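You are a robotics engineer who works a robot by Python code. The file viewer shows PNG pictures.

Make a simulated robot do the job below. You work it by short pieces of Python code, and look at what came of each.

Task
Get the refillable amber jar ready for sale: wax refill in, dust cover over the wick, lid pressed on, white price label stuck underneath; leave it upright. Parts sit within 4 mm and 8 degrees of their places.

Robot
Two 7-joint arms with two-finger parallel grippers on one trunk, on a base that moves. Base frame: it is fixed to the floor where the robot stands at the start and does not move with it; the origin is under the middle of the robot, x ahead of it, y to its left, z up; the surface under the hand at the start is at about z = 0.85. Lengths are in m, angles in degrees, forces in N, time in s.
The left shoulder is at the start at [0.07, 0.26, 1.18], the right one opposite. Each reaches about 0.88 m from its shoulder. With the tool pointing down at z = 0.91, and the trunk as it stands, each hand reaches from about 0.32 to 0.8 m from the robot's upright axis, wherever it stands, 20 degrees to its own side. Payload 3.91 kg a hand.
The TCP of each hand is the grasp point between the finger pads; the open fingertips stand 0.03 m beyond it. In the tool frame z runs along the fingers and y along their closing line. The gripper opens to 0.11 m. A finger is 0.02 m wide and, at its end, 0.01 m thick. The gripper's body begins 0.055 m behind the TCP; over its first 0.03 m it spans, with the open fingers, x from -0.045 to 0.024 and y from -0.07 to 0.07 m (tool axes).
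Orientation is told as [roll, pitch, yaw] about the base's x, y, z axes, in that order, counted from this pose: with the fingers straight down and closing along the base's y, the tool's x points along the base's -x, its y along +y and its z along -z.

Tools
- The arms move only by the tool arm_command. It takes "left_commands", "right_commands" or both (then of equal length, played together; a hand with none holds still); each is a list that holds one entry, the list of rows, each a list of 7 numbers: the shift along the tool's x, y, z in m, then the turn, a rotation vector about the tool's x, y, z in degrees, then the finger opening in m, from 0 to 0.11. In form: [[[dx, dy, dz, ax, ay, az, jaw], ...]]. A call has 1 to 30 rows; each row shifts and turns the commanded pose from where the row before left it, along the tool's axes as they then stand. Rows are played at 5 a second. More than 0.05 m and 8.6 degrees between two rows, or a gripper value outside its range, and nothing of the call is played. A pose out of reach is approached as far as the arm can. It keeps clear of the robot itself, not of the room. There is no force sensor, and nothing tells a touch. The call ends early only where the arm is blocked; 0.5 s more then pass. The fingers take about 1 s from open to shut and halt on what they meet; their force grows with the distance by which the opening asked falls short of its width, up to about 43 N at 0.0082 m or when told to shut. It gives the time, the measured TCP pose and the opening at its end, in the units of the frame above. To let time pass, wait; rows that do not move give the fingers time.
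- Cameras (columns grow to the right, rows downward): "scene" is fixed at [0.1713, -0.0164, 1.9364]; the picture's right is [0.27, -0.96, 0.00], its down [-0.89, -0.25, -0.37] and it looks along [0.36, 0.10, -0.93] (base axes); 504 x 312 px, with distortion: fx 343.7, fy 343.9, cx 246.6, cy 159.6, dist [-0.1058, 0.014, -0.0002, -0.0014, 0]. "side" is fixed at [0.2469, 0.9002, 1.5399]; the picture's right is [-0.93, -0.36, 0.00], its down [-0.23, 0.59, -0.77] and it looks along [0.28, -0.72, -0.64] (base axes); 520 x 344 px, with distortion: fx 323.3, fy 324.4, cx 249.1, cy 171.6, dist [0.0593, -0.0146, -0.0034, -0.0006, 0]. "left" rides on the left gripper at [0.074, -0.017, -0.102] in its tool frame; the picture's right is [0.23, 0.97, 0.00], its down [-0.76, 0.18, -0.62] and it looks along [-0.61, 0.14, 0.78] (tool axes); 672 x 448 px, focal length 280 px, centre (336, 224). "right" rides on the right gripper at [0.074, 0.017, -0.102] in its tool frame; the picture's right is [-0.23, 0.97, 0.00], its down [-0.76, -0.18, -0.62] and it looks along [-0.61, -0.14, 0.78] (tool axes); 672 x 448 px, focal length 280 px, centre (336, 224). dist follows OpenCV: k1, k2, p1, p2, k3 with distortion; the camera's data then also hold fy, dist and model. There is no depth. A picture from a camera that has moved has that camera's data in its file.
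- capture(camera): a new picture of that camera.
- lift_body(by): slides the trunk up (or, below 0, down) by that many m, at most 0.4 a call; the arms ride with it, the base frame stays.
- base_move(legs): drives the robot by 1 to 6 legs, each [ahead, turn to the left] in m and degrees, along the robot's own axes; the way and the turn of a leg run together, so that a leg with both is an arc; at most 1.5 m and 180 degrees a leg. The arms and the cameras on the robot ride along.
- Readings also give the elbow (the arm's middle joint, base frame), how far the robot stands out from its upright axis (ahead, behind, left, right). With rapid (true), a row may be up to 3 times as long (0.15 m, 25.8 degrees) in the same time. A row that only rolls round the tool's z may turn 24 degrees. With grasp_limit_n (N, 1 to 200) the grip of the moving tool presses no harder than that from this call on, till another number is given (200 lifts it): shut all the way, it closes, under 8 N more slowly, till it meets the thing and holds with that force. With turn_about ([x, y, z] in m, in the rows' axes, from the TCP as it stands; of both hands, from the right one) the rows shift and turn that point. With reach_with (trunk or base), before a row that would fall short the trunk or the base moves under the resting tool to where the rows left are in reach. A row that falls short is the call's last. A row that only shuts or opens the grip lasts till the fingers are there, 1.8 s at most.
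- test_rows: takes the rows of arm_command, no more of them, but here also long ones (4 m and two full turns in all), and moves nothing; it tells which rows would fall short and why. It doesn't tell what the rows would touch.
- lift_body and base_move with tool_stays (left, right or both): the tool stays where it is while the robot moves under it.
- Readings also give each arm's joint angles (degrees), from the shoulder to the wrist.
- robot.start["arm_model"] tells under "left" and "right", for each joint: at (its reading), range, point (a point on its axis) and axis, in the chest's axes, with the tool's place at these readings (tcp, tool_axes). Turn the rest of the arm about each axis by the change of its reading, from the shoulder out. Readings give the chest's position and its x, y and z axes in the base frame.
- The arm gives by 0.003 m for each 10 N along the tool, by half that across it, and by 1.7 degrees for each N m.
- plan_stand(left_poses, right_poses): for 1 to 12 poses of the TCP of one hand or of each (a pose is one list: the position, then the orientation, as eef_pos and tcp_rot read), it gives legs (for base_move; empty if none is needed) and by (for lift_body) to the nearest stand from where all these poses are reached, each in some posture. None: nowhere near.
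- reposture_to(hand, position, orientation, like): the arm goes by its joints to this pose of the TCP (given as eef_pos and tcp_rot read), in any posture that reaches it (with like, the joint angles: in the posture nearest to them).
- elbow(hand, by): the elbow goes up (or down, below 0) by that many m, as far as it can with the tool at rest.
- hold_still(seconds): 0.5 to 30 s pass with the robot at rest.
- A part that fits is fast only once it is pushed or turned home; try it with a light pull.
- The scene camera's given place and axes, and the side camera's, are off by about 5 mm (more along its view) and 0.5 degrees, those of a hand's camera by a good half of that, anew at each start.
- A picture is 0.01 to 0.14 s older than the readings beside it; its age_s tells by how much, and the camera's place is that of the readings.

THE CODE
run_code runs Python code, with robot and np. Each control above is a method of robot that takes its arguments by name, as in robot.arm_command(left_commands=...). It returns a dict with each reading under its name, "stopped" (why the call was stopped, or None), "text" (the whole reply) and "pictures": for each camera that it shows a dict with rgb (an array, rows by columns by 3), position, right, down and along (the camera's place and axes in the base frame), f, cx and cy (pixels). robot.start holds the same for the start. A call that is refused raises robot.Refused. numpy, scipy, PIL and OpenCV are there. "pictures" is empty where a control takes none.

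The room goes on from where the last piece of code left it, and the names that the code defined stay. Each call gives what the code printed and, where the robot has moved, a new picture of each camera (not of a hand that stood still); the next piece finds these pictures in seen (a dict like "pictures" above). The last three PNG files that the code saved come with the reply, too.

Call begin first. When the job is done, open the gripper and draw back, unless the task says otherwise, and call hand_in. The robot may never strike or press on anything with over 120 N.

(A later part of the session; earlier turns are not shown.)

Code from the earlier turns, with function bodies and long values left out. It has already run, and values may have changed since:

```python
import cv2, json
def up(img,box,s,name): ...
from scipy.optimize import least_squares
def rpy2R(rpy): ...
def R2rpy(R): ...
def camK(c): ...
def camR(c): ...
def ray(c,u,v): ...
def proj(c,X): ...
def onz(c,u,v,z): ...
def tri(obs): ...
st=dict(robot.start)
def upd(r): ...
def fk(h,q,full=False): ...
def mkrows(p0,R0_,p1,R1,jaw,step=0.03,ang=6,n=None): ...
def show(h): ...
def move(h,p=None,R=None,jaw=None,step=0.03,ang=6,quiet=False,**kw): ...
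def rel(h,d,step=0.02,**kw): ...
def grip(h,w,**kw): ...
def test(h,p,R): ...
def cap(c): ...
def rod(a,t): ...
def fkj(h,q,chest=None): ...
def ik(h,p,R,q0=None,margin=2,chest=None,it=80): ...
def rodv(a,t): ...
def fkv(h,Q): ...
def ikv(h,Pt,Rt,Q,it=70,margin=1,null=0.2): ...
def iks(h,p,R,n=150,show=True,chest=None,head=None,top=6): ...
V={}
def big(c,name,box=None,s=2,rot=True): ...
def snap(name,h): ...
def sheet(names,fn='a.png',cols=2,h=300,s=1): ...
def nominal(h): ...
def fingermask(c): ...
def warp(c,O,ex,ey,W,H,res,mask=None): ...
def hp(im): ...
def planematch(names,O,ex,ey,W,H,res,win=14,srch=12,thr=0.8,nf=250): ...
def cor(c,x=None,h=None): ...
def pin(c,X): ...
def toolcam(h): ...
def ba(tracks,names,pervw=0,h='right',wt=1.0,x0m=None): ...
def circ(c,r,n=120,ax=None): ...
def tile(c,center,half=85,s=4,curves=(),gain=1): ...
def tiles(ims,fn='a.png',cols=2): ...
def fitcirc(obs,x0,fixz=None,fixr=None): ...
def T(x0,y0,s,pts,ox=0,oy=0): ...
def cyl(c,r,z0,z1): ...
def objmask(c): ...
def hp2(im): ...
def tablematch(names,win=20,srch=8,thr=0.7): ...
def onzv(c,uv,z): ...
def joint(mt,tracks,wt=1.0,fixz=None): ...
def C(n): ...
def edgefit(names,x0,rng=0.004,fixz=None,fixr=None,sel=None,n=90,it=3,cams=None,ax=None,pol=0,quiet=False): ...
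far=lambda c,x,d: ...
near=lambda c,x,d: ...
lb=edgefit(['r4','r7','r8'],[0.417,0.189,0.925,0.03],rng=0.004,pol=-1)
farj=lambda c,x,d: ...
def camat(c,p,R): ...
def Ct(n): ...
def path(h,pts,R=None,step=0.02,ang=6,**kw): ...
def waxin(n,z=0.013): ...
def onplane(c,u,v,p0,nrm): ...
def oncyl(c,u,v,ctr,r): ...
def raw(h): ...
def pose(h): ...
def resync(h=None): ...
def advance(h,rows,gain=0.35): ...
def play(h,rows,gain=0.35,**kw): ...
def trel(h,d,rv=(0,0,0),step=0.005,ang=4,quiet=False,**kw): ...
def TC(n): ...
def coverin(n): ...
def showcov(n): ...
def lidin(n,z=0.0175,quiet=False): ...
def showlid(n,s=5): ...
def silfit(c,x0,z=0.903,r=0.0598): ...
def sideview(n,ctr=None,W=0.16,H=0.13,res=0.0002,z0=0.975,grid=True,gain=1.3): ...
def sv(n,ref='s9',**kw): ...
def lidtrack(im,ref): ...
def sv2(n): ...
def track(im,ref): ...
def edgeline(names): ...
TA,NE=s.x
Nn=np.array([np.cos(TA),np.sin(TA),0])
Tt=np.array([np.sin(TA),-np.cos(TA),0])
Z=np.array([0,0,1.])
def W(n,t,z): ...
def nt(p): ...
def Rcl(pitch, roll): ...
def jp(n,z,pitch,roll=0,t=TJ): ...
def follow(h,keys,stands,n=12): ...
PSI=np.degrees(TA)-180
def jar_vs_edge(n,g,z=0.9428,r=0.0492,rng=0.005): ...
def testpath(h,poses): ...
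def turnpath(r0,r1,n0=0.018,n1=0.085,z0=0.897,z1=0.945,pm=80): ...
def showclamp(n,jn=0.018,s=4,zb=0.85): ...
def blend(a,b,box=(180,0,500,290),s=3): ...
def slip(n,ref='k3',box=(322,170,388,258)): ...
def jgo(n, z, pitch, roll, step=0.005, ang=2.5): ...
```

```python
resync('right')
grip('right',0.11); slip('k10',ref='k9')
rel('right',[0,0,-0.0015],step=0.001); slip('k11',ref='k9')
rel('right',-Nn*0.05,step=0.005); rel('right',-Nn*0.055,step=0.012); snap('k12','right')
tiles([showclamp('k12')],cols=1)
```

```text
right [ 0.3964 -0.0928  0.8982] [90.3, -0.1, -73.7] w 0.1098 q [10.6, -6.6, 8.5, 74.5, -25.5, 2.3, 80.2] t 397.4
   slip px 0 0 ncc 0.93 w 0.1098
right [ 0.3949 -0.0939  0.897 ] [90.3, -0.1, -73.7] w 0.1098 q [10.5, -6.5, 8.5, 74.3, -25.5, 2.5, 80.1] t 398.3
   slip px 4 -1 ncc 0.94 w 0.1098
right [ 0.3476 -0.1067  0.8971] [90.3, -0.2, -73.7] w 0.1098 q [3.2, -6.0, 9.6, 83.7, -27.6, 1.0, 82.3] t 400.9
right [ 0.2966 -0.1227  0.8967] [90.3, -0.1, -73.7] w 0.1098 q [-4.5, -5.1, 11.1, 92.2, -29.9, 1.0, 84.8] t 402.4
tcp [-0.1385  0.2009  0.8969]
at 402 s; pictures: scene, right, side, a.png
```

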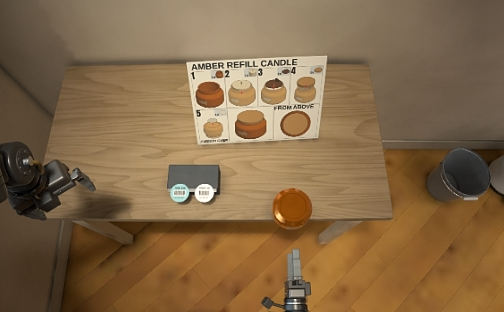

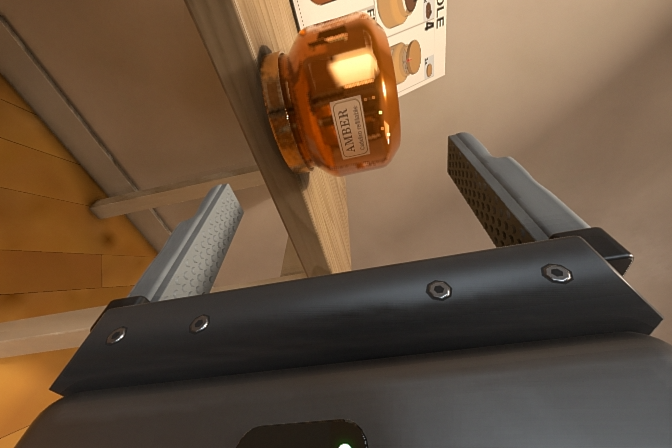

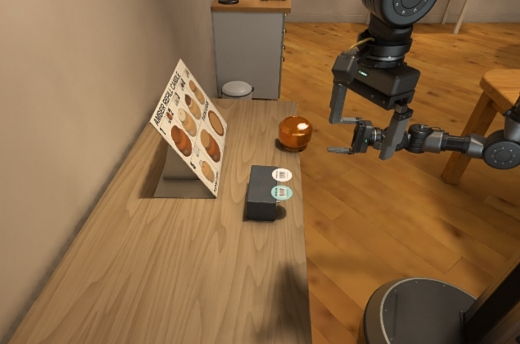

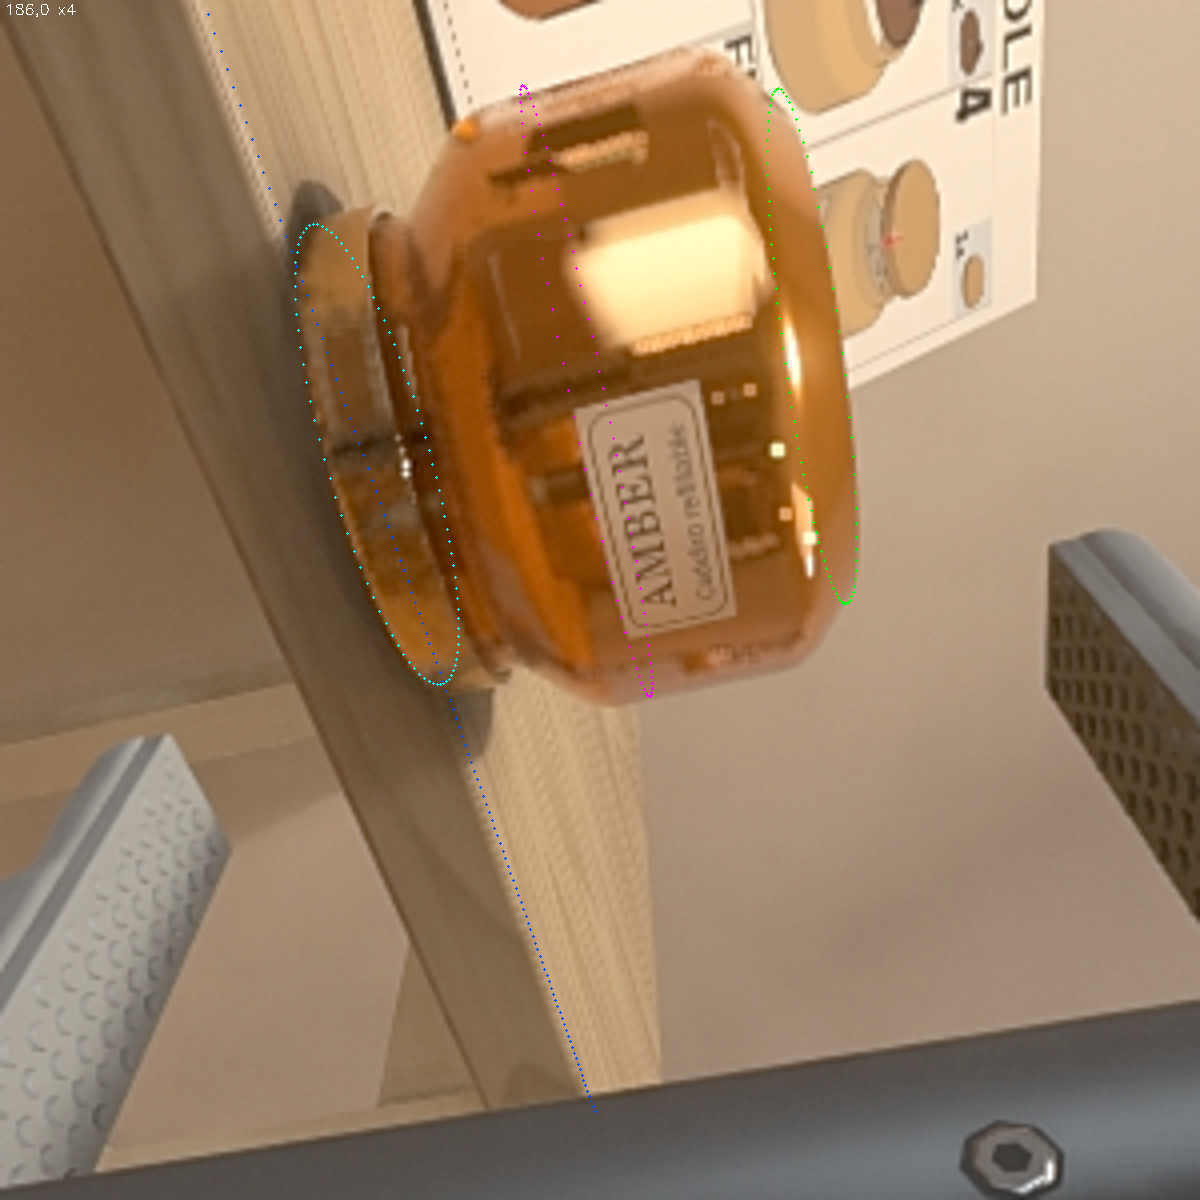

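```python
print('label',nt(lb[:3]),lb[3])
tlb=edgefit(['r4','r7'],[0.3968,0.2617,0.9255,0.0292],rng=0.004,pol=-1); print('teal',nt(tlb[:3]))
# strip corners and dispenser corner
for nm,obs in [('strip front',[('r4',T(358,40,6,[(86,520)])),('r7',T(100,38,6,[(1284,435)],672,0)),('r8',T(201,150,6,[(482,915)],0,672))]),('strip back',[('r4',T(358,40,6,[(120,590)])),('r7',T(100,38,6,[(1300,375)],672,0)),('r8',T(201,150,6,[(452,874)],0,672))])]:
    X,e=tri([(C(n),*p[0]) for n,p in obs]); print(nm,nt(X),e)
Rd=rpy2R([0,0,np.degrees(TA)])
keys=[(W(0.062,-0.065,0.953),Rd),(W(0.062,-0.065,1.01),Rd),(W(0.05,0.07,1.0),Rd),(W(0.018,0.2,1.03),Rd),(W(0.018,0.2,0.965),Rd)]
stands=[(n,t,np.degrees(TA)+dh,z) for n in (-0.42,-0.48,-0.54,-0.6) for t in (-0.25,-0.15,-0.05) for dh in (-10,5,20) for z in (1.15,1.25,1.32,1.4)]
mg,Qs=follow('right',keys,stands,n=20)
for i in np.argsort(-mg.max(1))[:8]:
    j=mg[i].argmax(); print(np.round(stands[i],2),round(mg[i,j]),np.round(Qs[0,i,j]).astype(int),np.round(Qs[-1,i,j]).astype(int))
print('elbow down only'); mg2=np.where(Qs[0,:,:,5]<-50,mg,-1)
for i in np.argsort(-mg2.max(1))[:8]:
    j=mg2[i].argmax(); print(np.round(stands[i],2),round(mg2[i,j]),np.round(Qs[0,i,j]).astype(int),np.round(Qs[-1,i,j]).astype(int))
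```

```text
label [ 0.0663 -0.0651  0.9255] 0.029173270179500152
[0.3962 0.2632 0.9254 0.0291] n [61, 55] med mm 0.11
teal [ 0.0668 -0.141   0.9254]
strip front [ 0.07   -0.0283  0.9238] [array([0.4, 0.1]), array([-0.2,  0.4]), array([ 0.2, -0.3])]
strip back [ 0.0799 -0.028   0.9246] [array([-0.2, -0.1]), array([0. , 0.5]), array([-0.5, -0.3])]
[-0.48 -0.25  6.35  1.4 ] 20 [  83    3 -122   67  -58    6  148] [  85   35 -119   74  -58    4  122]
[-0.6  -0.25 36.35  1.4 ] 19 [  80   40 -112   72  -61    1  143] [  80   68 -116   72  -56    7  117]
[-0.6  -0.25 21.35  1.4 ] 19 [  80   12 -117   44  -62   13  133] [  82   42 -119   55  -58   14  114]
[-0.54 -0.25 21.35  1.4 ] 19 [  81   21 -114   69  -62    1  145] [  83   52 -118   75  -57    4  121]
[-0.6  -0.15 21.35  1.4 ] 17 [  78   -4 -126   29  -61   23  138] [  83   36 -118   65  -59    8  128]
[-0.54 -0.25  6.35  1.32] 17 [  90   -3 -120   52  -65   18  139] [  94   28 -124   64  -62   16  120]
[-0.54 -0.25 36.35  1.4 ] 17 [  78   46 -109   88  -62   -7  152] [  79   77 -114   87  -55   -1  121]
[-0.48 -0.25  6.35  1.32] 17 [  91    6 -115   76  -65    7  151] [  96   37 -123   83  -62    8  127]
elbow down only
[-0.6  -0.25  6.35  1.4 ] 7 [ 62 -16  -8  10   0 -74   7] [ 51   7   6  38 -17 -90  -2]
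[-0.54 -0.25  6.35  1.4 ] 2 [ 41 -11 -10  55 -16 -97  21] [  38    5   12   64  -16 -102   -7]
[-0.6  -0.25  6.35  1.32] 2 [ 62 -12  -6  28 -39 -90  42] [ 60  10  13  32 -62 -97  37]
[-0.6  -0.25 21.35  1.4 ] 1 [ 42  -2 -10  54  39 -98 -25] [  35   16   13   64   23 -103  -38]
[-0.42 -0.25  6.35  1.15] -1 [ -63  146   99  127  -77    8 -171] [ -31  146   32  127  -42   17 -171]
[-0.42 -0.25  6.35  1.25] -1 [ 119   -5 -146  106  -30   13 -171] [ 120   22 -146  130  -54  -12 -171]
[-0.42 -0.25  6.35  1.32] -1 [169 146 146 143 -83 -63 171] [169 108 146 143 -83 -38 171]
[-0.42 -0.25  6.35  1.4 ] -1 [  98   -7 -146   97  -36   -1 -171] [  98   18 -146  118  -55  -25 -171]
at 402 s; pictures: none, as the robot has not moved
```

```python
rel('right',-Nn*0.03+Z*0.03,step=0.02)
r=upd(robot.base_move(legs=[[0,-20],[0.14,0]])); resync(); print(st['robot x, y, heading']); show('left'); print('right',nt(pose('right')[0]))
Rl=rpy2R([0,0,PSI])
testpath('left',[(W(0.06,-0.065,1.1),Rl),(W(0.06,-0.065,0.953),Rl),(W(0.06,-0.065,1.0),Rl),(W(0.06,0.1,1.0),Rl),(W(0.012,0.2,1.03),Rl),(W(0.012,0.2,0.96),Rl)])
```

```text
right [ 0.2655 -0.1315  0.9273] [90.2, -0.1, -73.8] w 0.1098 q [-9.1, -5.1, 12.2, 102.6, -31.2, -3.5, 88.8] t 403.4
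[-0.1168, 0.0363, -22.1]
left [0.4483 0.1703 1.2618] [0.5, -0.1, -150.7] w 0.1103 q [141.4, 40.6, -128.8, 110.2, -75.5, 33.9, 22.6] t 406.0
right [-0.2068  0.4148  0.9275]
every row is in reach
at 406 s; pictures: scene, right, left, side
```

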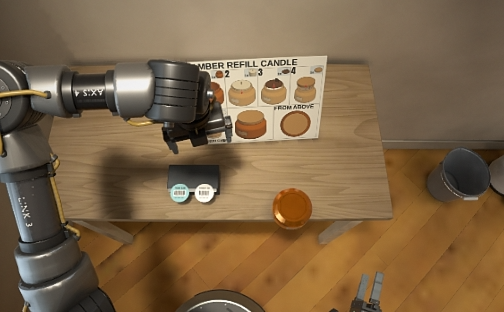

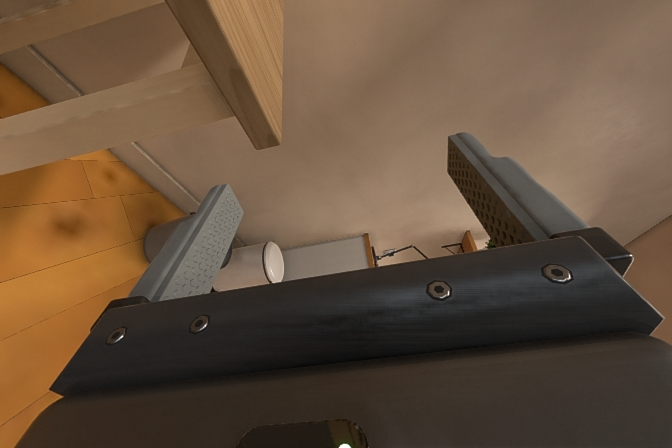

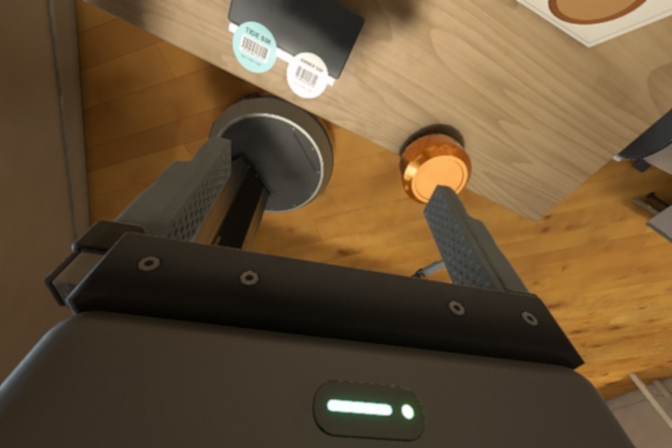

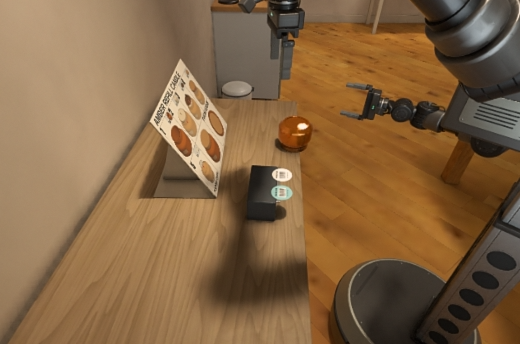

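```python
move('left',W(0.018,0.2,1.08),Rl,step=0.03); 
move('left',W(0.018,0.2,1.0),Rl,step=0.02); snap('u1','left')
move('left',W(0.018,0.2,1.0),[0,0,PSI+90],ang=8); snap('u2','left')
move('left',W(0.018,0.2,1.0),[0,0,PSI-80],ang=8); snap('u3','left')
move('left',W(0.018,0.2,1.0),Rl,ang=8); snap('u4','left')
jb=W(0.018,0.2,0.9433)
tiles([tile(Ct(n),jb,half=115,s=3,curves=[circ(jb,0.045,60),jb]) for n in ['u1','u2','u3','u4']])
```

```text
left [ 0.4475 -0.0788  1.0784] [-0.3, -0.1, -163.6] w 0.1103 q [110.7, 7.7, -124.3, 87.6, -59.7, 22.0, 28.1] t 408.8
left [ 0.4471 -0.0792  0.9998] [0.2, -0.2, -163.5] w 0.1103 q [102.4, 6.7, -127.5, 85.0, -54.8, 15.3, 27.7] t 410.3
left [ 0.4476 -0.0772  0.9984] [0.0, 0.0, -73.7] w 0.1103 q [95.2, 10.5, -112.2, 82.4, -69.6, 7.8, 110.9] t 413.2
left [ 0.4474 -0.0776  0.9984] [-0.1, -0.1, 116.0] w 0.1103 q [103.2, 6.2, -128.7, 85.5, -53.9, 15.7, -51.8] t 418.1
left [ 0.4478 -0.0781  0.9991] [0.0, -0.2, -163.5] w 0.1103 q [95.6, 10.2, -113.1, 82.4, -68.8, 8.5, 21.3] t 420.7
at 421 s; pictures: scene, left, side, a.png
```

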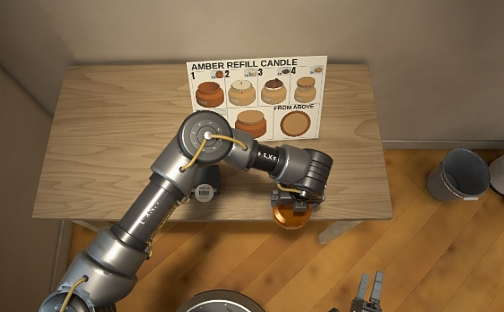

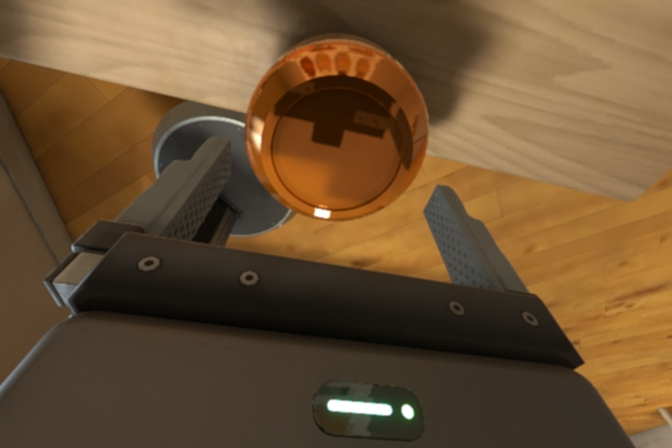

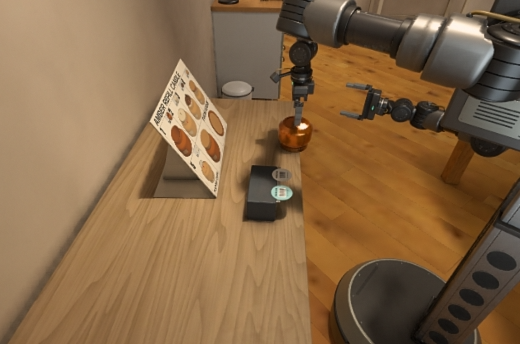

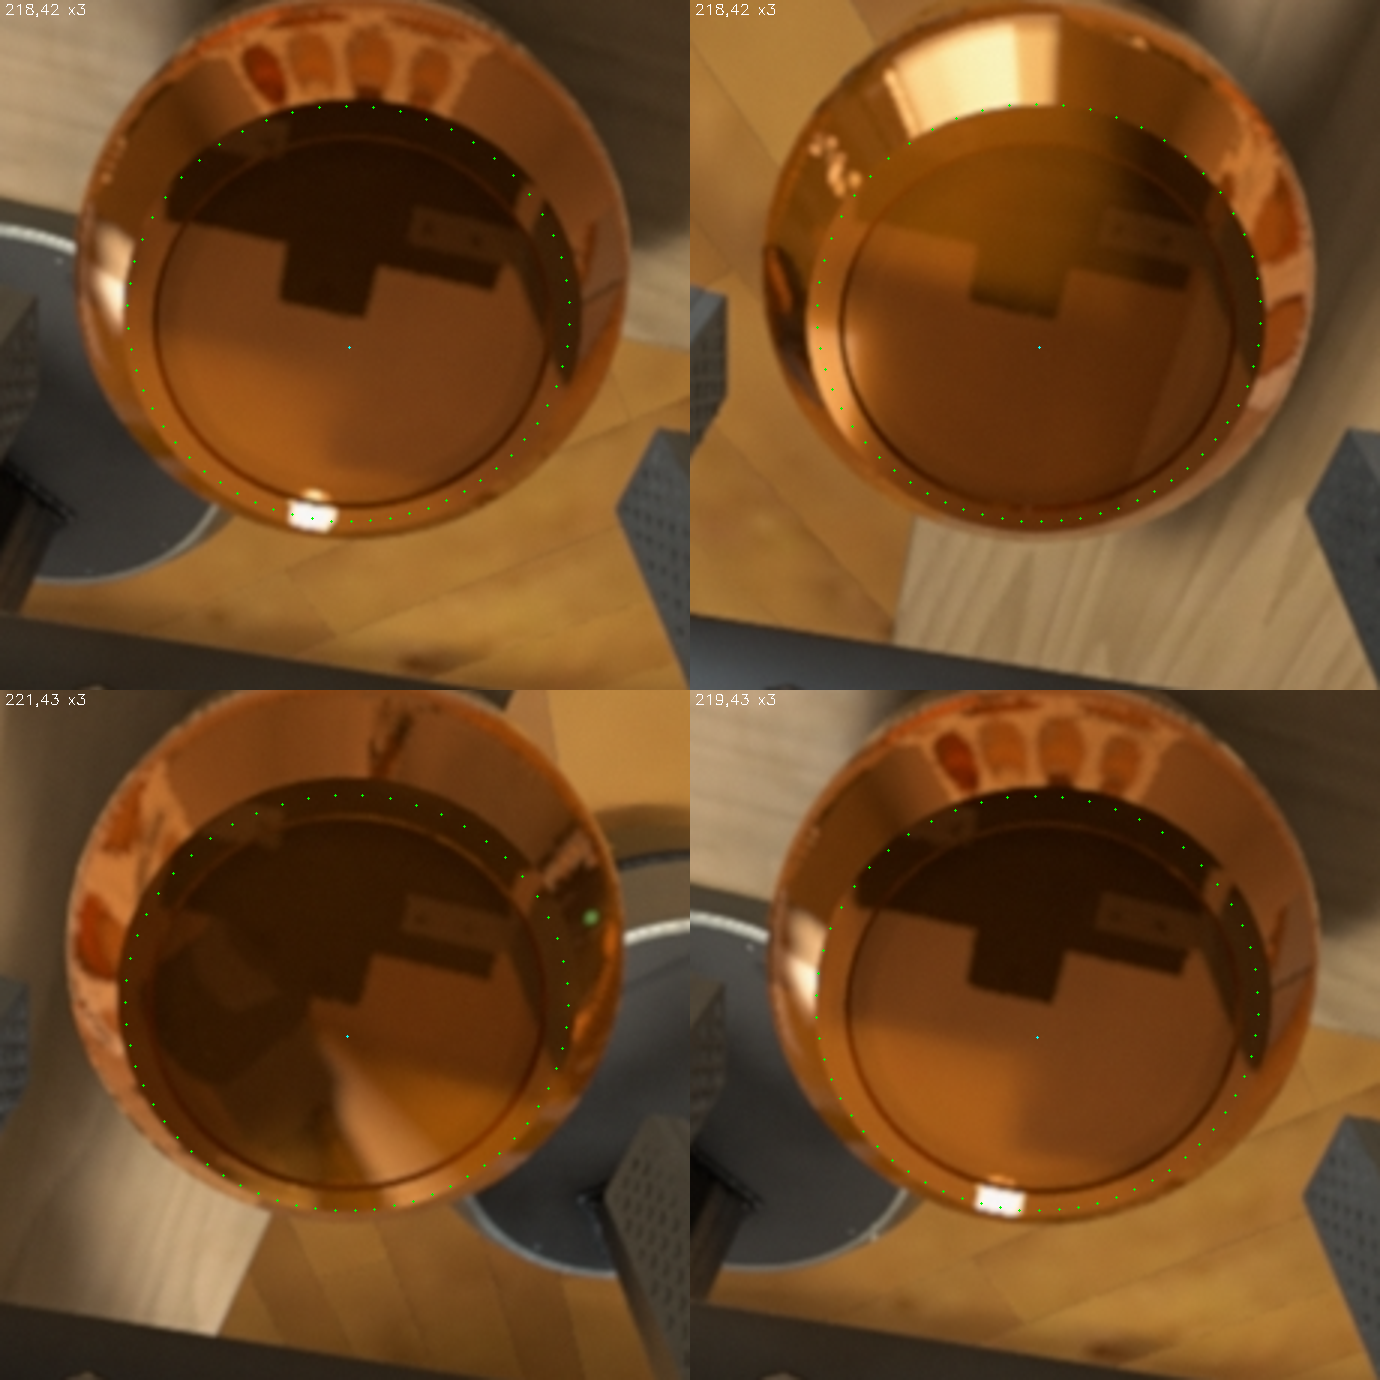

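```python
def ringfit(cams,x0,fixz=None,fixr=None,rng=0.003,sel=None,quiet=False,it=3):
    x=np.array(x0,float)
    for k in range(it):
        obs=[]
        for c in cams:
            img=np.log(cv2.GaussianBlur(c['rgb'][...,0].astype(np.float32),(0,0),0.5)+10); pts=[]; rr=np.linspace(-rng,rng,61)
            for t in np.linspace(0,2*np.pi,120,endpoint=False):
                d=np.array([np.cos(t),np.sin(t),0])
                if sel is not None and not sel(c,x,d): continue
                uv=pin(c,x[:3]+np.outer(x[3]+rr,d)).astype(np.float32); pr=cv2.remap(img,uv[None,:,0],uv[None,:,1],cv2.INTER_CUBIC)[0]
                g=np.minimum(pr[:-24],pr[24:])-pr[12:-12]; i=g.argmax()
                if 0<i<len(g)-1 and g[i]>0.06: pts.append(uv[i+12])
            obs.append((c,np.array(pts).reshape(-1,2)))
        def f(y): return np.concatenate([np.linalg.norm(onzv(c,p,y[2] if fixz is None else fixz)[:,:2]-y[:2],axis=1)-(y[3] if fixr is None else fixr) for c,p in obs])*1000
        s=least_squares(f,x,loss='cauchy',f_scale=0.3,x_scale=0.001); x=s.x.copy()
        if fixz is not None: x[2]=fixz
        if fixr is not None: x[3]=fixr
    if not quiet: print(nt(x[:3]),round(x[3],4),[len(p) for c,p in obs],np.median(np.abs(s.fun)).round(2))
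    return x
for n in ['u1','u2','u3','u4']: ringfit([Ct(n)],np.r_[W(0.019,0.2005,0.9425),0.040],fixz=0.9425,rng=0.004)
rg_=ringfit([C(n) for n in ['u1','u2','u3','u4']],np.r_[W(0.019,0.2005,0.9425),0.040],rng=0.004)
path('left',[W(0.06,0.1,1.02),W(0.0595,-0.0651,1.0)],R=[0,0,PSI],step=0.025)
grip('left',0.066)
move('left',W(0.0595,-0.0651,0.966),Rl,step=0.008); snap('a1','left')
def labelfit(n,g,r=0.0292,fixz=None):
    c=Ct(n); c['w']=0
    x=edgefit(None,np.r_[g,r],rng=0.003,fixr=r,fixz=fixz,pol=-1,cams=[c],sel=lambda c,x,d: abs(d@V[n]['tR'][:,1])<0.85,quiet=True); t=V[n]['tR'].T@(x[:3]-V[n]['tp']); print(n,'label',nt(x[:3]),'in tool',t); return x,t
x,t=labelfit('a1',lb[:3]); labelfit('a1',lb[:3],fixz=0.9255)
tiles([tile(Ct('a1'),x[:3],half=110,s=5,curves=[circ(x[:3],0.0292,60),[W(0.070,t_,0.9242) for t_ in np.linspace(-0.12,-0.028,40)]])],cols=1)
```

```text
[0.0175 0.2007 0.9425] 0.0401 [90] 0.1
[0.0179 0.2016 0.9425] 0.0399 [79] 0.14
[0.0178 0.2001 0.9425] 0.0389 [75] 0.19
[0.0179 0.2009 0.9425] 0.0393 [92] 0.2
[0.0177 0.201  0.943 ] 0.0395 [88, 76, 72, 91] 0.42
left [0.408  0.1887 1.0008] [-0.1, -0.1, -163.7] w 0.1103 q [100.8, 50.4, -119.7, 120.9, -68.1, -4.7, 16.4] t 423.6
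left [0.4082 0.1884 1.0011] [-0.1, -0.1, -163.7] w 0.0664 q [100.7, 50.3, -119.6, 120.8, -68.2, -4.6, 16.3] t 424.6
left [0.4122 0.1876 0.9675] [-0.1, -0.1, -163.7] w 0.0664 q [95.8, 49.6, -120.2, 117.5, -65.3, -8.0, 13.7] t 426.1
a1 label [ 0.0649 -0.0657  0.9246] in tool [ 0.005  -0.001   0.0419]
a1 label [ 0.0654 -0.0658  0.9255] in tool [ 0.0054 -0.0011  0.041 ]
at 426 s; pictures: scene, left, side, a.png
```

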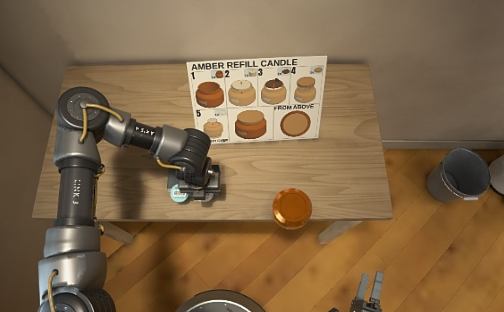

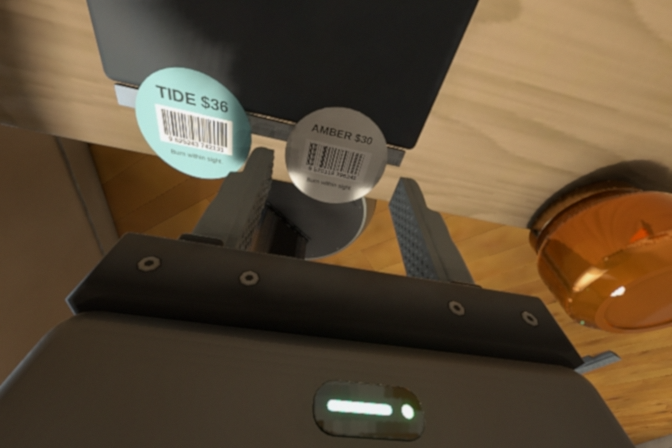

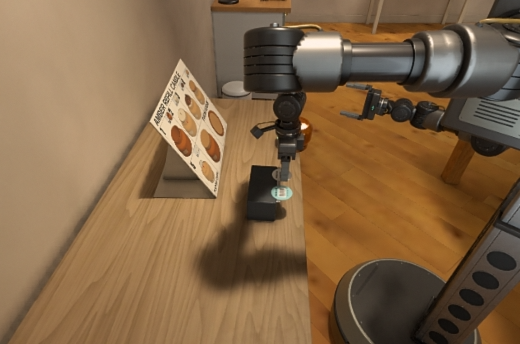

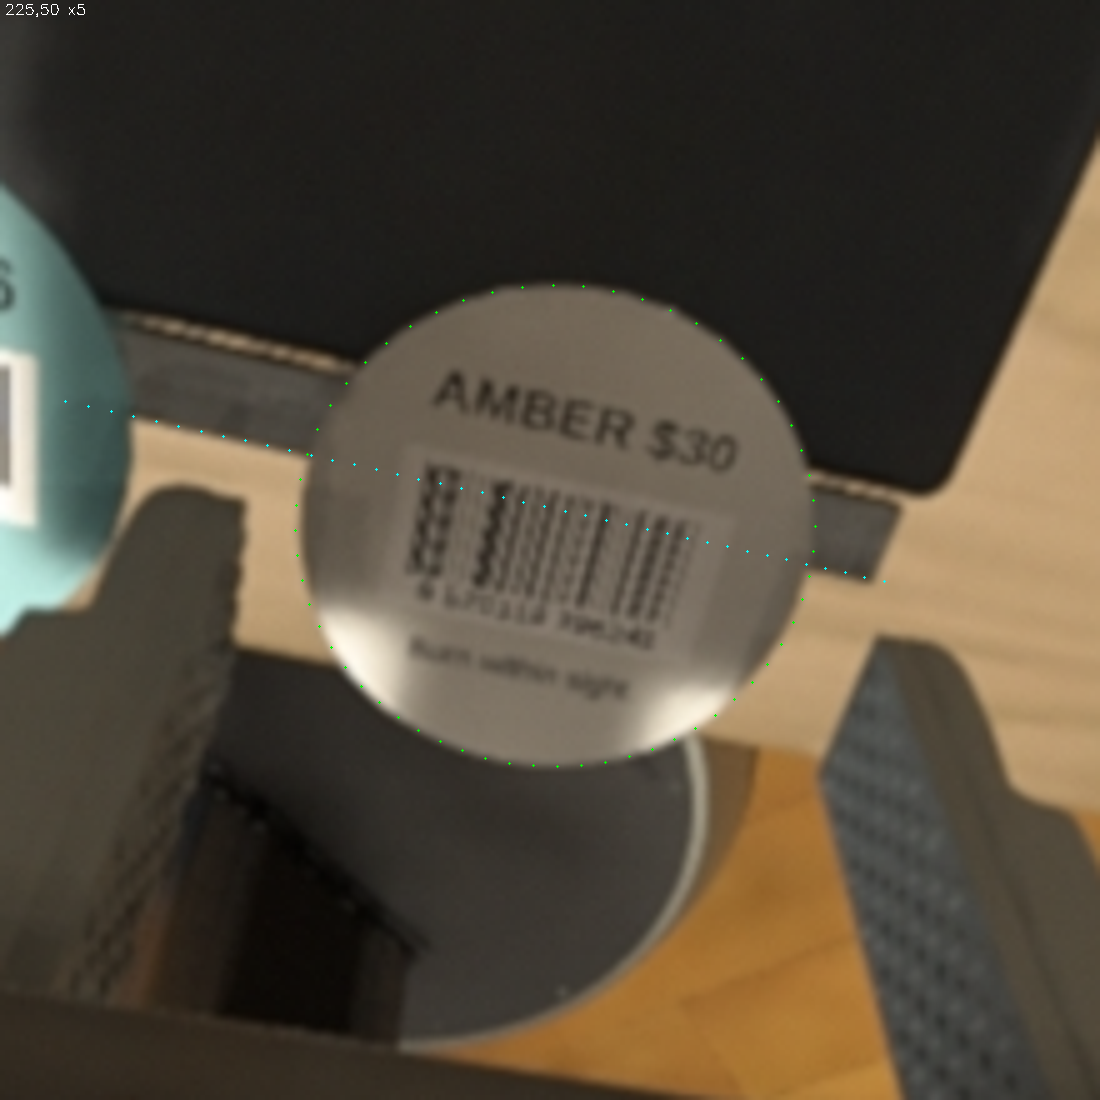

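```python
trel('left',[-0.0012,-0.001,0.0095],step=0.003); snap('a2','left'); x,t=labelfit('a2',x[:3])
def showlab(n,x,s=5,half=110): return tile(Ct(n),x[:3],half=half,s=s,curves=[circ(x[:3],0.0292,60),[W(0.070,t_,0.9242) for t_ in np.linspace(-0.12,-0.028,40)]],gain=1.4)
tiles([showlab('a2',x)],cols=1)
```

```text
left [0.4122 0.1892 0.9569] [-0.1, -0.1, -163.7] w 0.0664 q [94.4, 49.5, -120.3, 116.8, -64.4, -9.0, 13.0] t 427.2
a2 label [ 0.0652 -0.0658  0.9252] in tool [ 0.0056 -0.0001  0.0318]
at 427 s; pictures: scene, left, side, a.png
```

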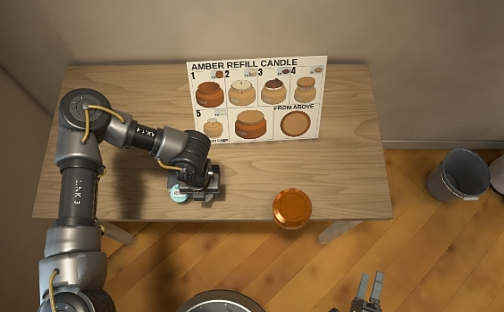

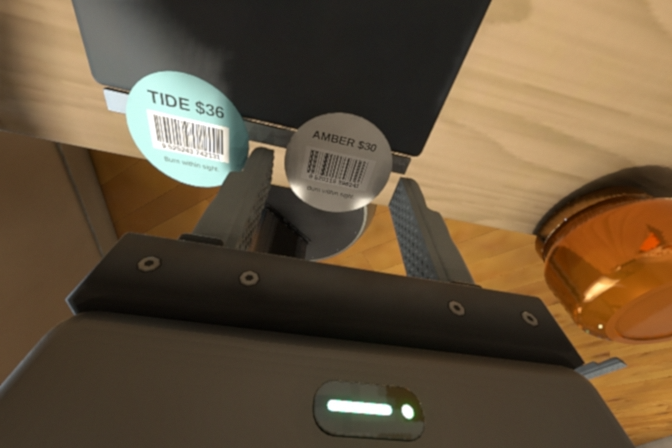

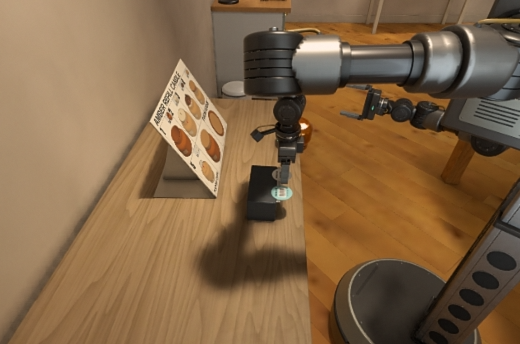

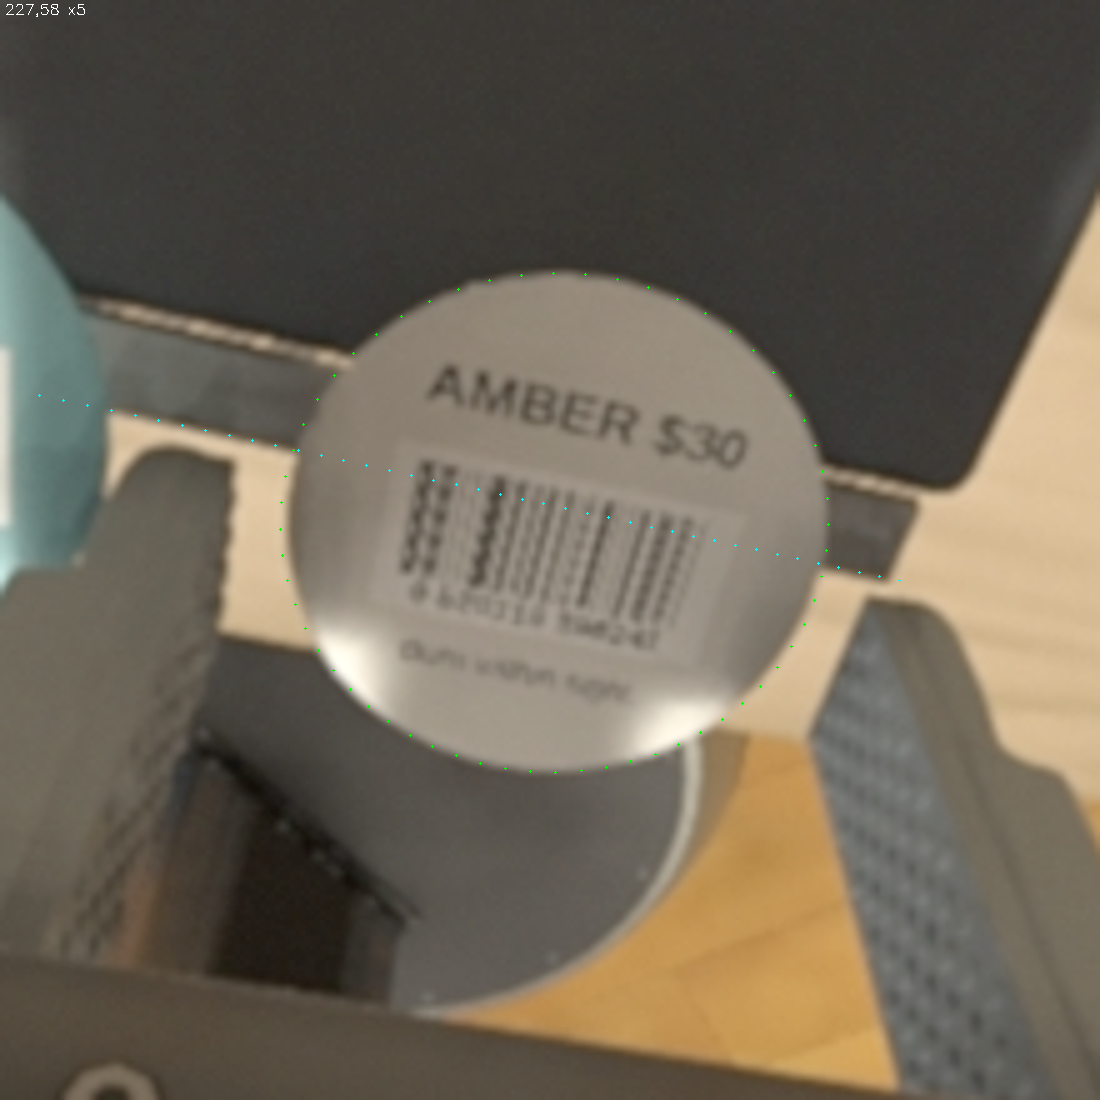

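```python
trel('left',[0,0,0.0046],step=0.0015); snap('a3','left'); x,t=labelfit('a3',x[:3])
grip('left',0.0615)
grip('left',0.056); upd(robot.hold_still(seconds=0.5)); show('left'); snap('a4','left'); x,t=labelfit('a4',x[:3])
tiles([showlab('a3',x,s=4,half=85),showlab('a4',x,s=4,half=85)])
```

```text
left [0.4105 0.1889 0.9519] [-0.1, -0.1, -163.7] w 0.0664 q [93.7, 49.4, -120.4, 116.4, -64.0, -9.5, 12.7] t 428.5
a3 label [ 0.0655 -0.0654  0.9248] in tool [0.0059 0.0003 0.0274]
left [0.4108 0.1889 0.9519] [-0.1, -0.2, -163.7] w 0.0615 q [93.7, 49.4, -120.4, 116.4, -64.0, -9.5, 12.6] t 429.1
left [0.4108 0.1887 0.9522] [-0.1, 0.0, -163.7] w 0.0574 q [93.7, 49.4, -120.3, 116.5, -64.0, -9.7, 12.7] t 430.6
left [0.4108 0.1886 0.9521] [-0.1, 0.0, -163.7] w 0.0574 q [93.7, 49.4, -120.3, 116.5, -64.0, -9.7, 12.7] t 431.1
a4 label [ 0.0655 -0.0658  0.9249] in tool [ 0.0058 -0.0002  0.0272]
at 431 s; pictures: scene, left, side, a.png
```

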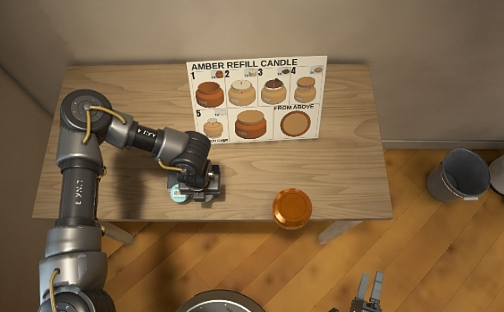

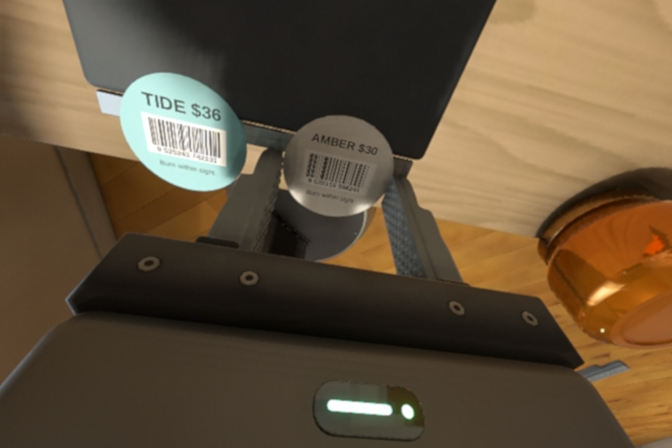

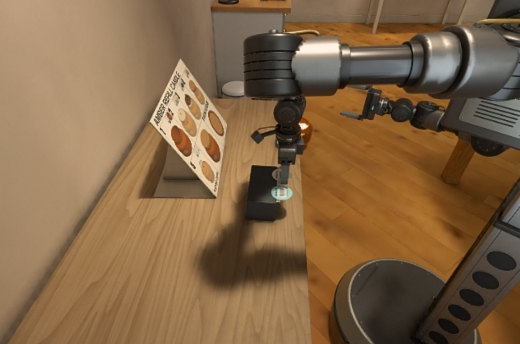

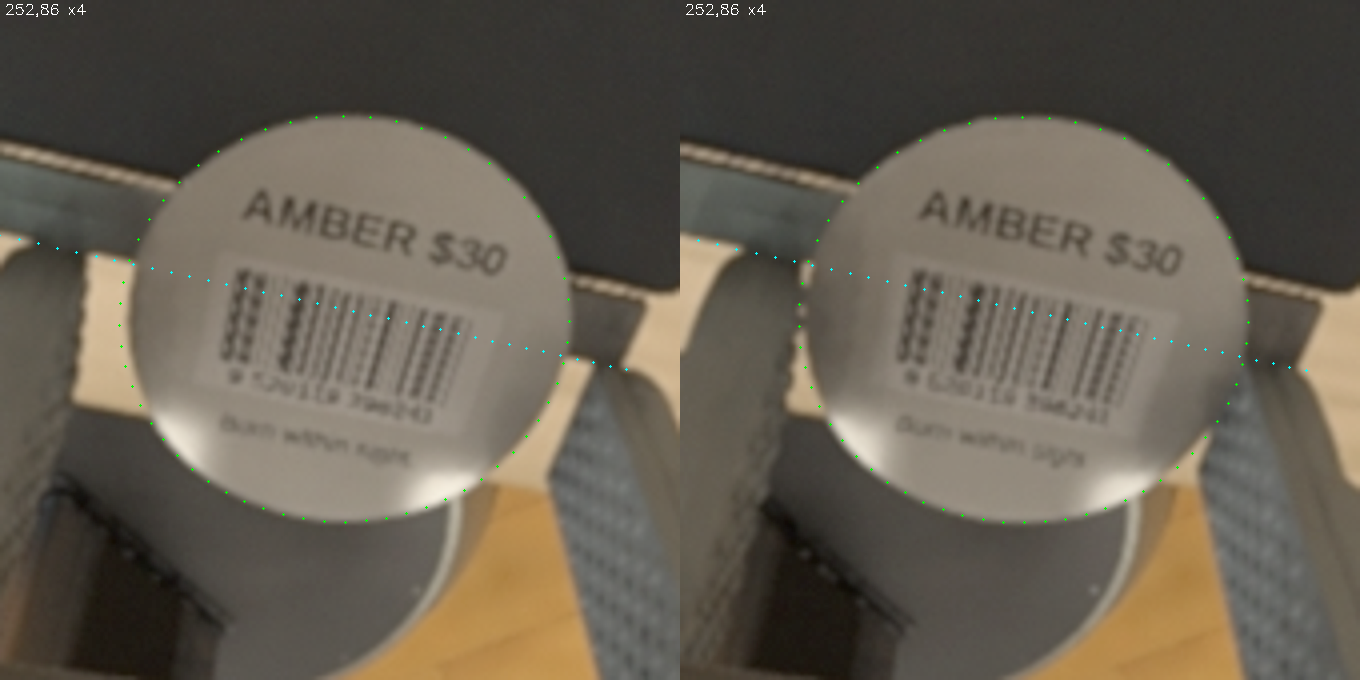

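```python
grip('left',0.0528); snap('a5','left'); x,t=labelfit('a5',x[:3],r=0.029)
ims=[showlab('a5',x,s=4,half=85)]
for k in range(3):
    rel('left',-Nn*0.0015+Z*0.001,step=0.0007,gain=0); n='a%d'%(6+k); snap(n,'left'); x,t=labelfit(n,x[:3],r=0.029); ims.append(showlab(n,x,s=4,half=85))
tiles(ims)
```

```text
left [0.4108 0.1886 0.9521] [-0.1, 0.0, -163.7] w 0.0568 q [93.7, 49.4, -120.3, 116.4, -64.0, -9.6, 12.7] t 431.6
a5 label [ 0.066  -0.0659  0.9258] in tool [ 0.0062 -0.0004  0.0264]
left [0.4091 0.1894 0.9527] [-0.1, 0.0, -163.7] w 0.0568 q [93.8, 49.4, -120.3, 116.9, -64.2, -9.8, 13.2] t 432.5
a6 label [ 0.0645 -0.0658  0.9267] in tool [ 0.0063 -0.0003  0.0264]
left [0.4073 0.1882 0.9532] [-0.1, 0.0, -163.7] w 0.0568 q [93.9, 49.4, -120.2, 117.3, -64.3, -9.8, 13.5] t 433.2
a7 label [ 0.0629 -0.0658  0.9277] in tool [ 0.0062 -0.0003  0.0264]
left [0.406  0.1883 0.9546] [-0.1, 0.0, -163.7] w 0.0568 q [94.0, 49.4, -120.2, 117.6, -64.5, -9.9, 13.8] t 434.1
a8 label [ 0.0615 -0.0659  0.9288] in tool [ 0.0063 -0.0004  0.0263]
at 434 s; pictures: scene, left, side, a.png
```

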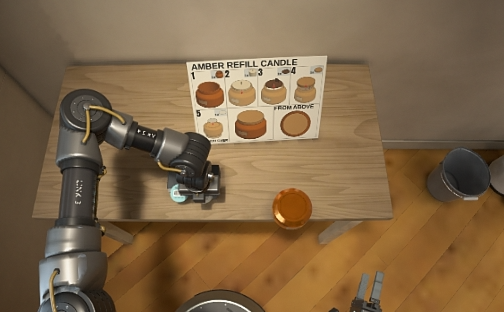

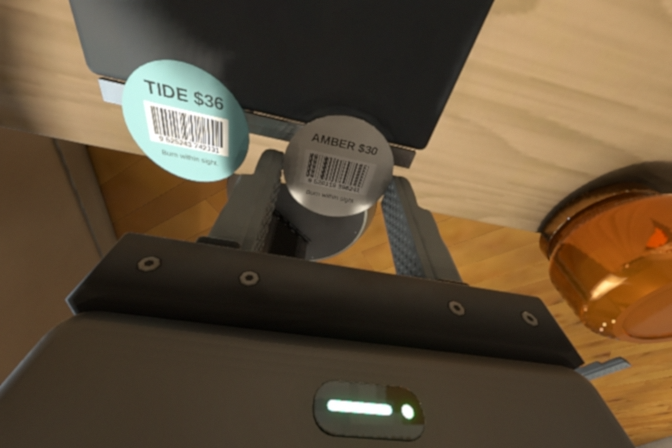

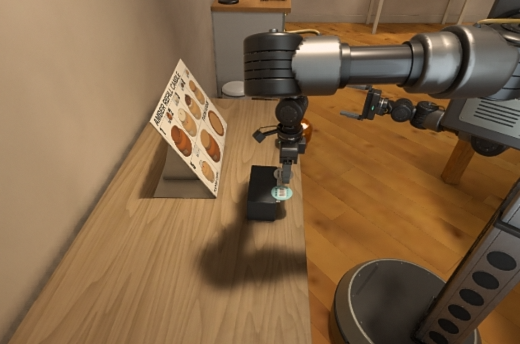

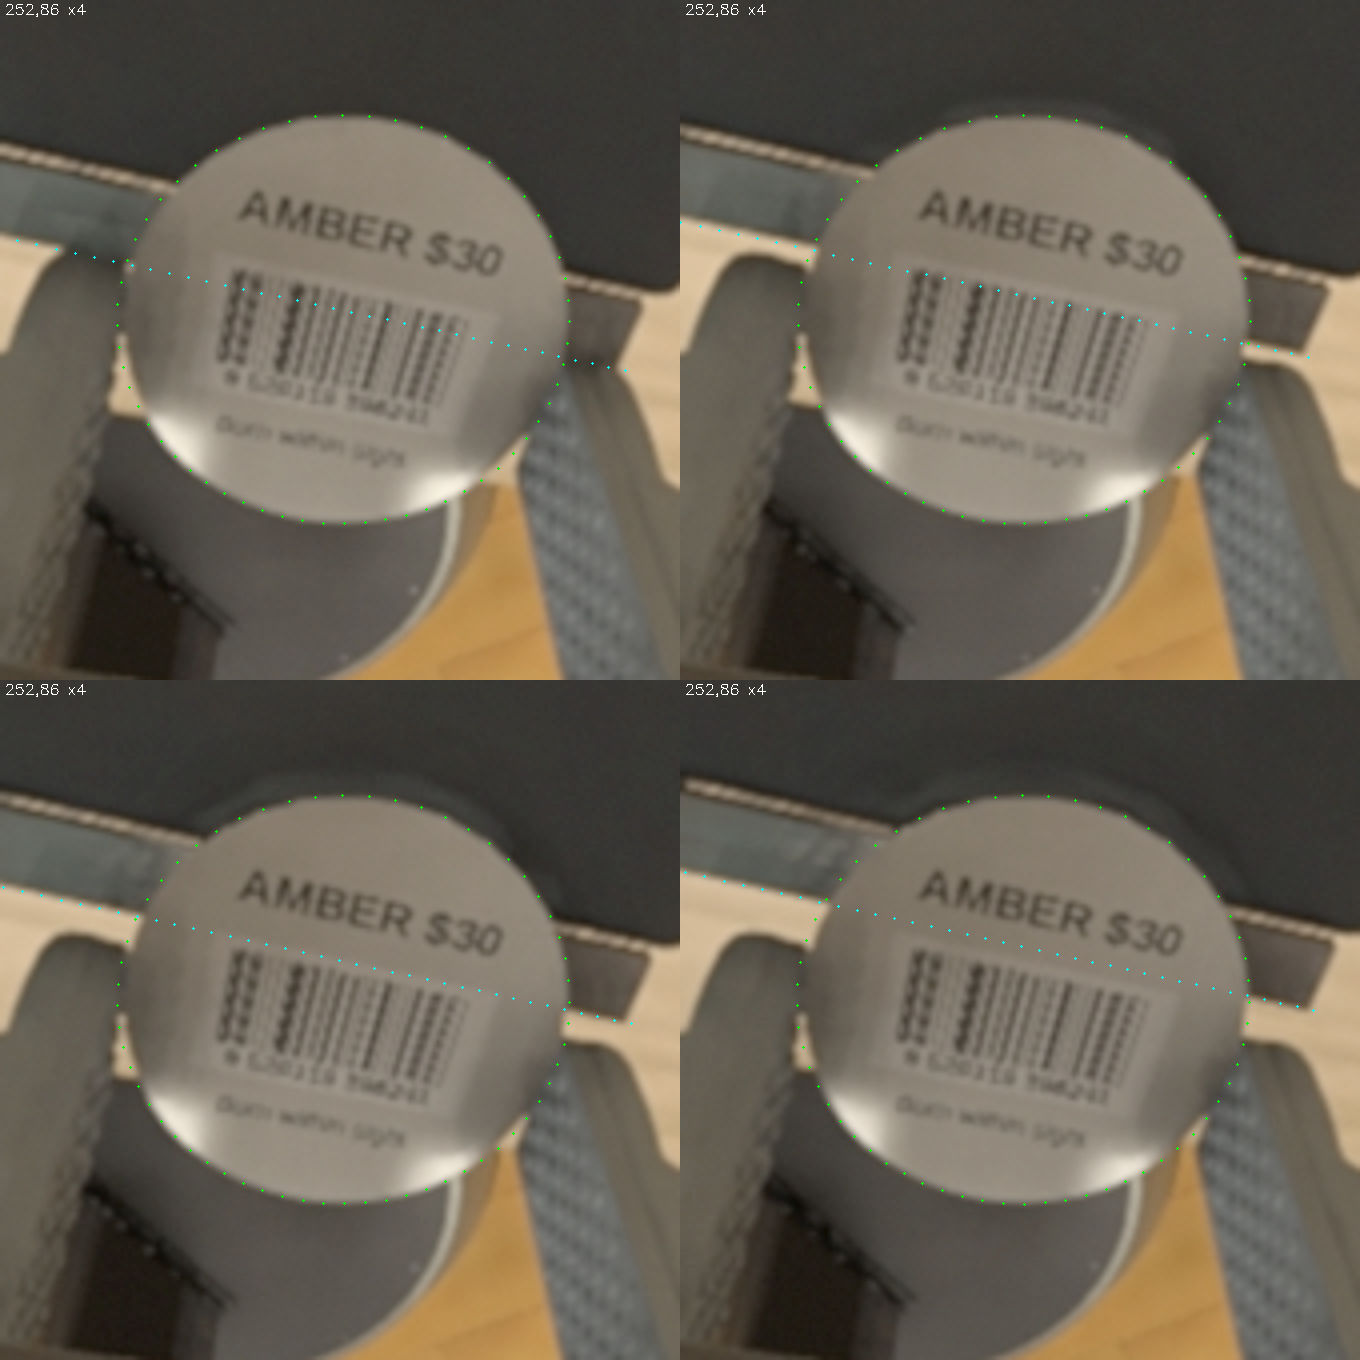

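```python
LBT=np.array([0.0061,-0.0003,0.0267])
def labchk(n):
    snap(n,'left'); a=hp(V['a8']['rgb']);b=hp(V[n]['rgb']); r=cv2.matchTemplate(b[110:222,280:400],a[130:202,300:380],cv2.TM_CCOEFF_NORMED); _,mx,_,(i,j)=cv2.minMaxLoc(r)
    print('   label shift',i-20,j-20,'ncc %.2f'%mx,'w',st['left_gripper_width']); return abs(i-20)<=1 and abs(j-20)<=1 and st['left_gripper_width']>0.055
ok=True
for p in [W(0.057,-0.065,0.985),W(0.06,0.05,0.985),W(0.055,0.16,0.985),W(0.0117,0.2012,0.985)]:
    move('left',p,Rl,step=0.007); ok=labchk('a9')
    if not ok: break
if ok:
    move('left',W(0.0117,0.2012,0.978),Rl,step=0.003); labchk('a10')
    def ringvs(n):
        c=Ct(n); g=ringfit([c],np.r_[W(0.0177,0.201,0.9425),0.0397],fixz=0.9425,fixr=0.0397,sel=lambda c,x,d: abs(d@Tt)<0.8 and (d@Nn>0 or abs(d@Tt)>0.0))
        L_=V[n]['tp']+V[n]['tR']@LBT; print('label',nt(L_),'ring - label (n,t)',(nt(g[:3])-nt(L_))[:2]); 
        tiles([tile(c,L_,half=120,s=4,curves=[circ(L_,0.029,60),circ(g[:3],0.0397,90),circ(g[:3]+[0,0,0.001],0.0465,90)],gain=1.5)],cols=1); return g[:3]-L_
    d=ringvs('a10')
```

```text
left [0.4071 0.1879 0.9857] [-0.1, 0.0, -163.7] w 0.0568 q [100.0, 49.6, -121.5, 120.4, -66.1, -6.1, 16.2] t 435.5
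   label shift 0 0 ncc 0.97 w 0.0568
left [0.4448 0.0776 0.9846] [-0.1, 0.0, -163.7] w 0.0568 q [96.9, 32.9, -116.6, 105.0, -66.5, -0.1, 19.2] t 439.2
   label shift 0 0 ncc 0.91 w 0.0568
left [ 0.4706 -0.0301  0.9846] [-0.1, 0.0, -163.7] w 0.0568 q [95.8, 16.5, -116.4, 85.1, -65.8, 7.6, 17.5] t 442.8
   label shift 0 0 ncc 0.93 w 0.0568
left [ 0.4396 -0.0806  0.9843] [-0.1, 0.0, -163.7] w 0.0568 q [94.5, 9.6, -114.1, 82.8, -67.3, 7.3, 22.3] t 445.0
   label shift 0 0 ncc 0.94 w 0.0568
left [ 0.4407 -0.08    0.9781] [-0.1, 0.0, -163.7] w 0.0568 q [93.8, 9.4, -114.4, 82.1, -66.9, 6.9, 21.9] t 445.9
   label shift 0 0 ncc 0.94 w 0.0568
[0.0179 0.2023 0.9425] 0.0397 [32] 0.29
label [0.0182 0.2008 0.9513] ring - label (n,t) [-0.0003  0.0015]
at 446 s; pictures: scene, left, side, a.png
```

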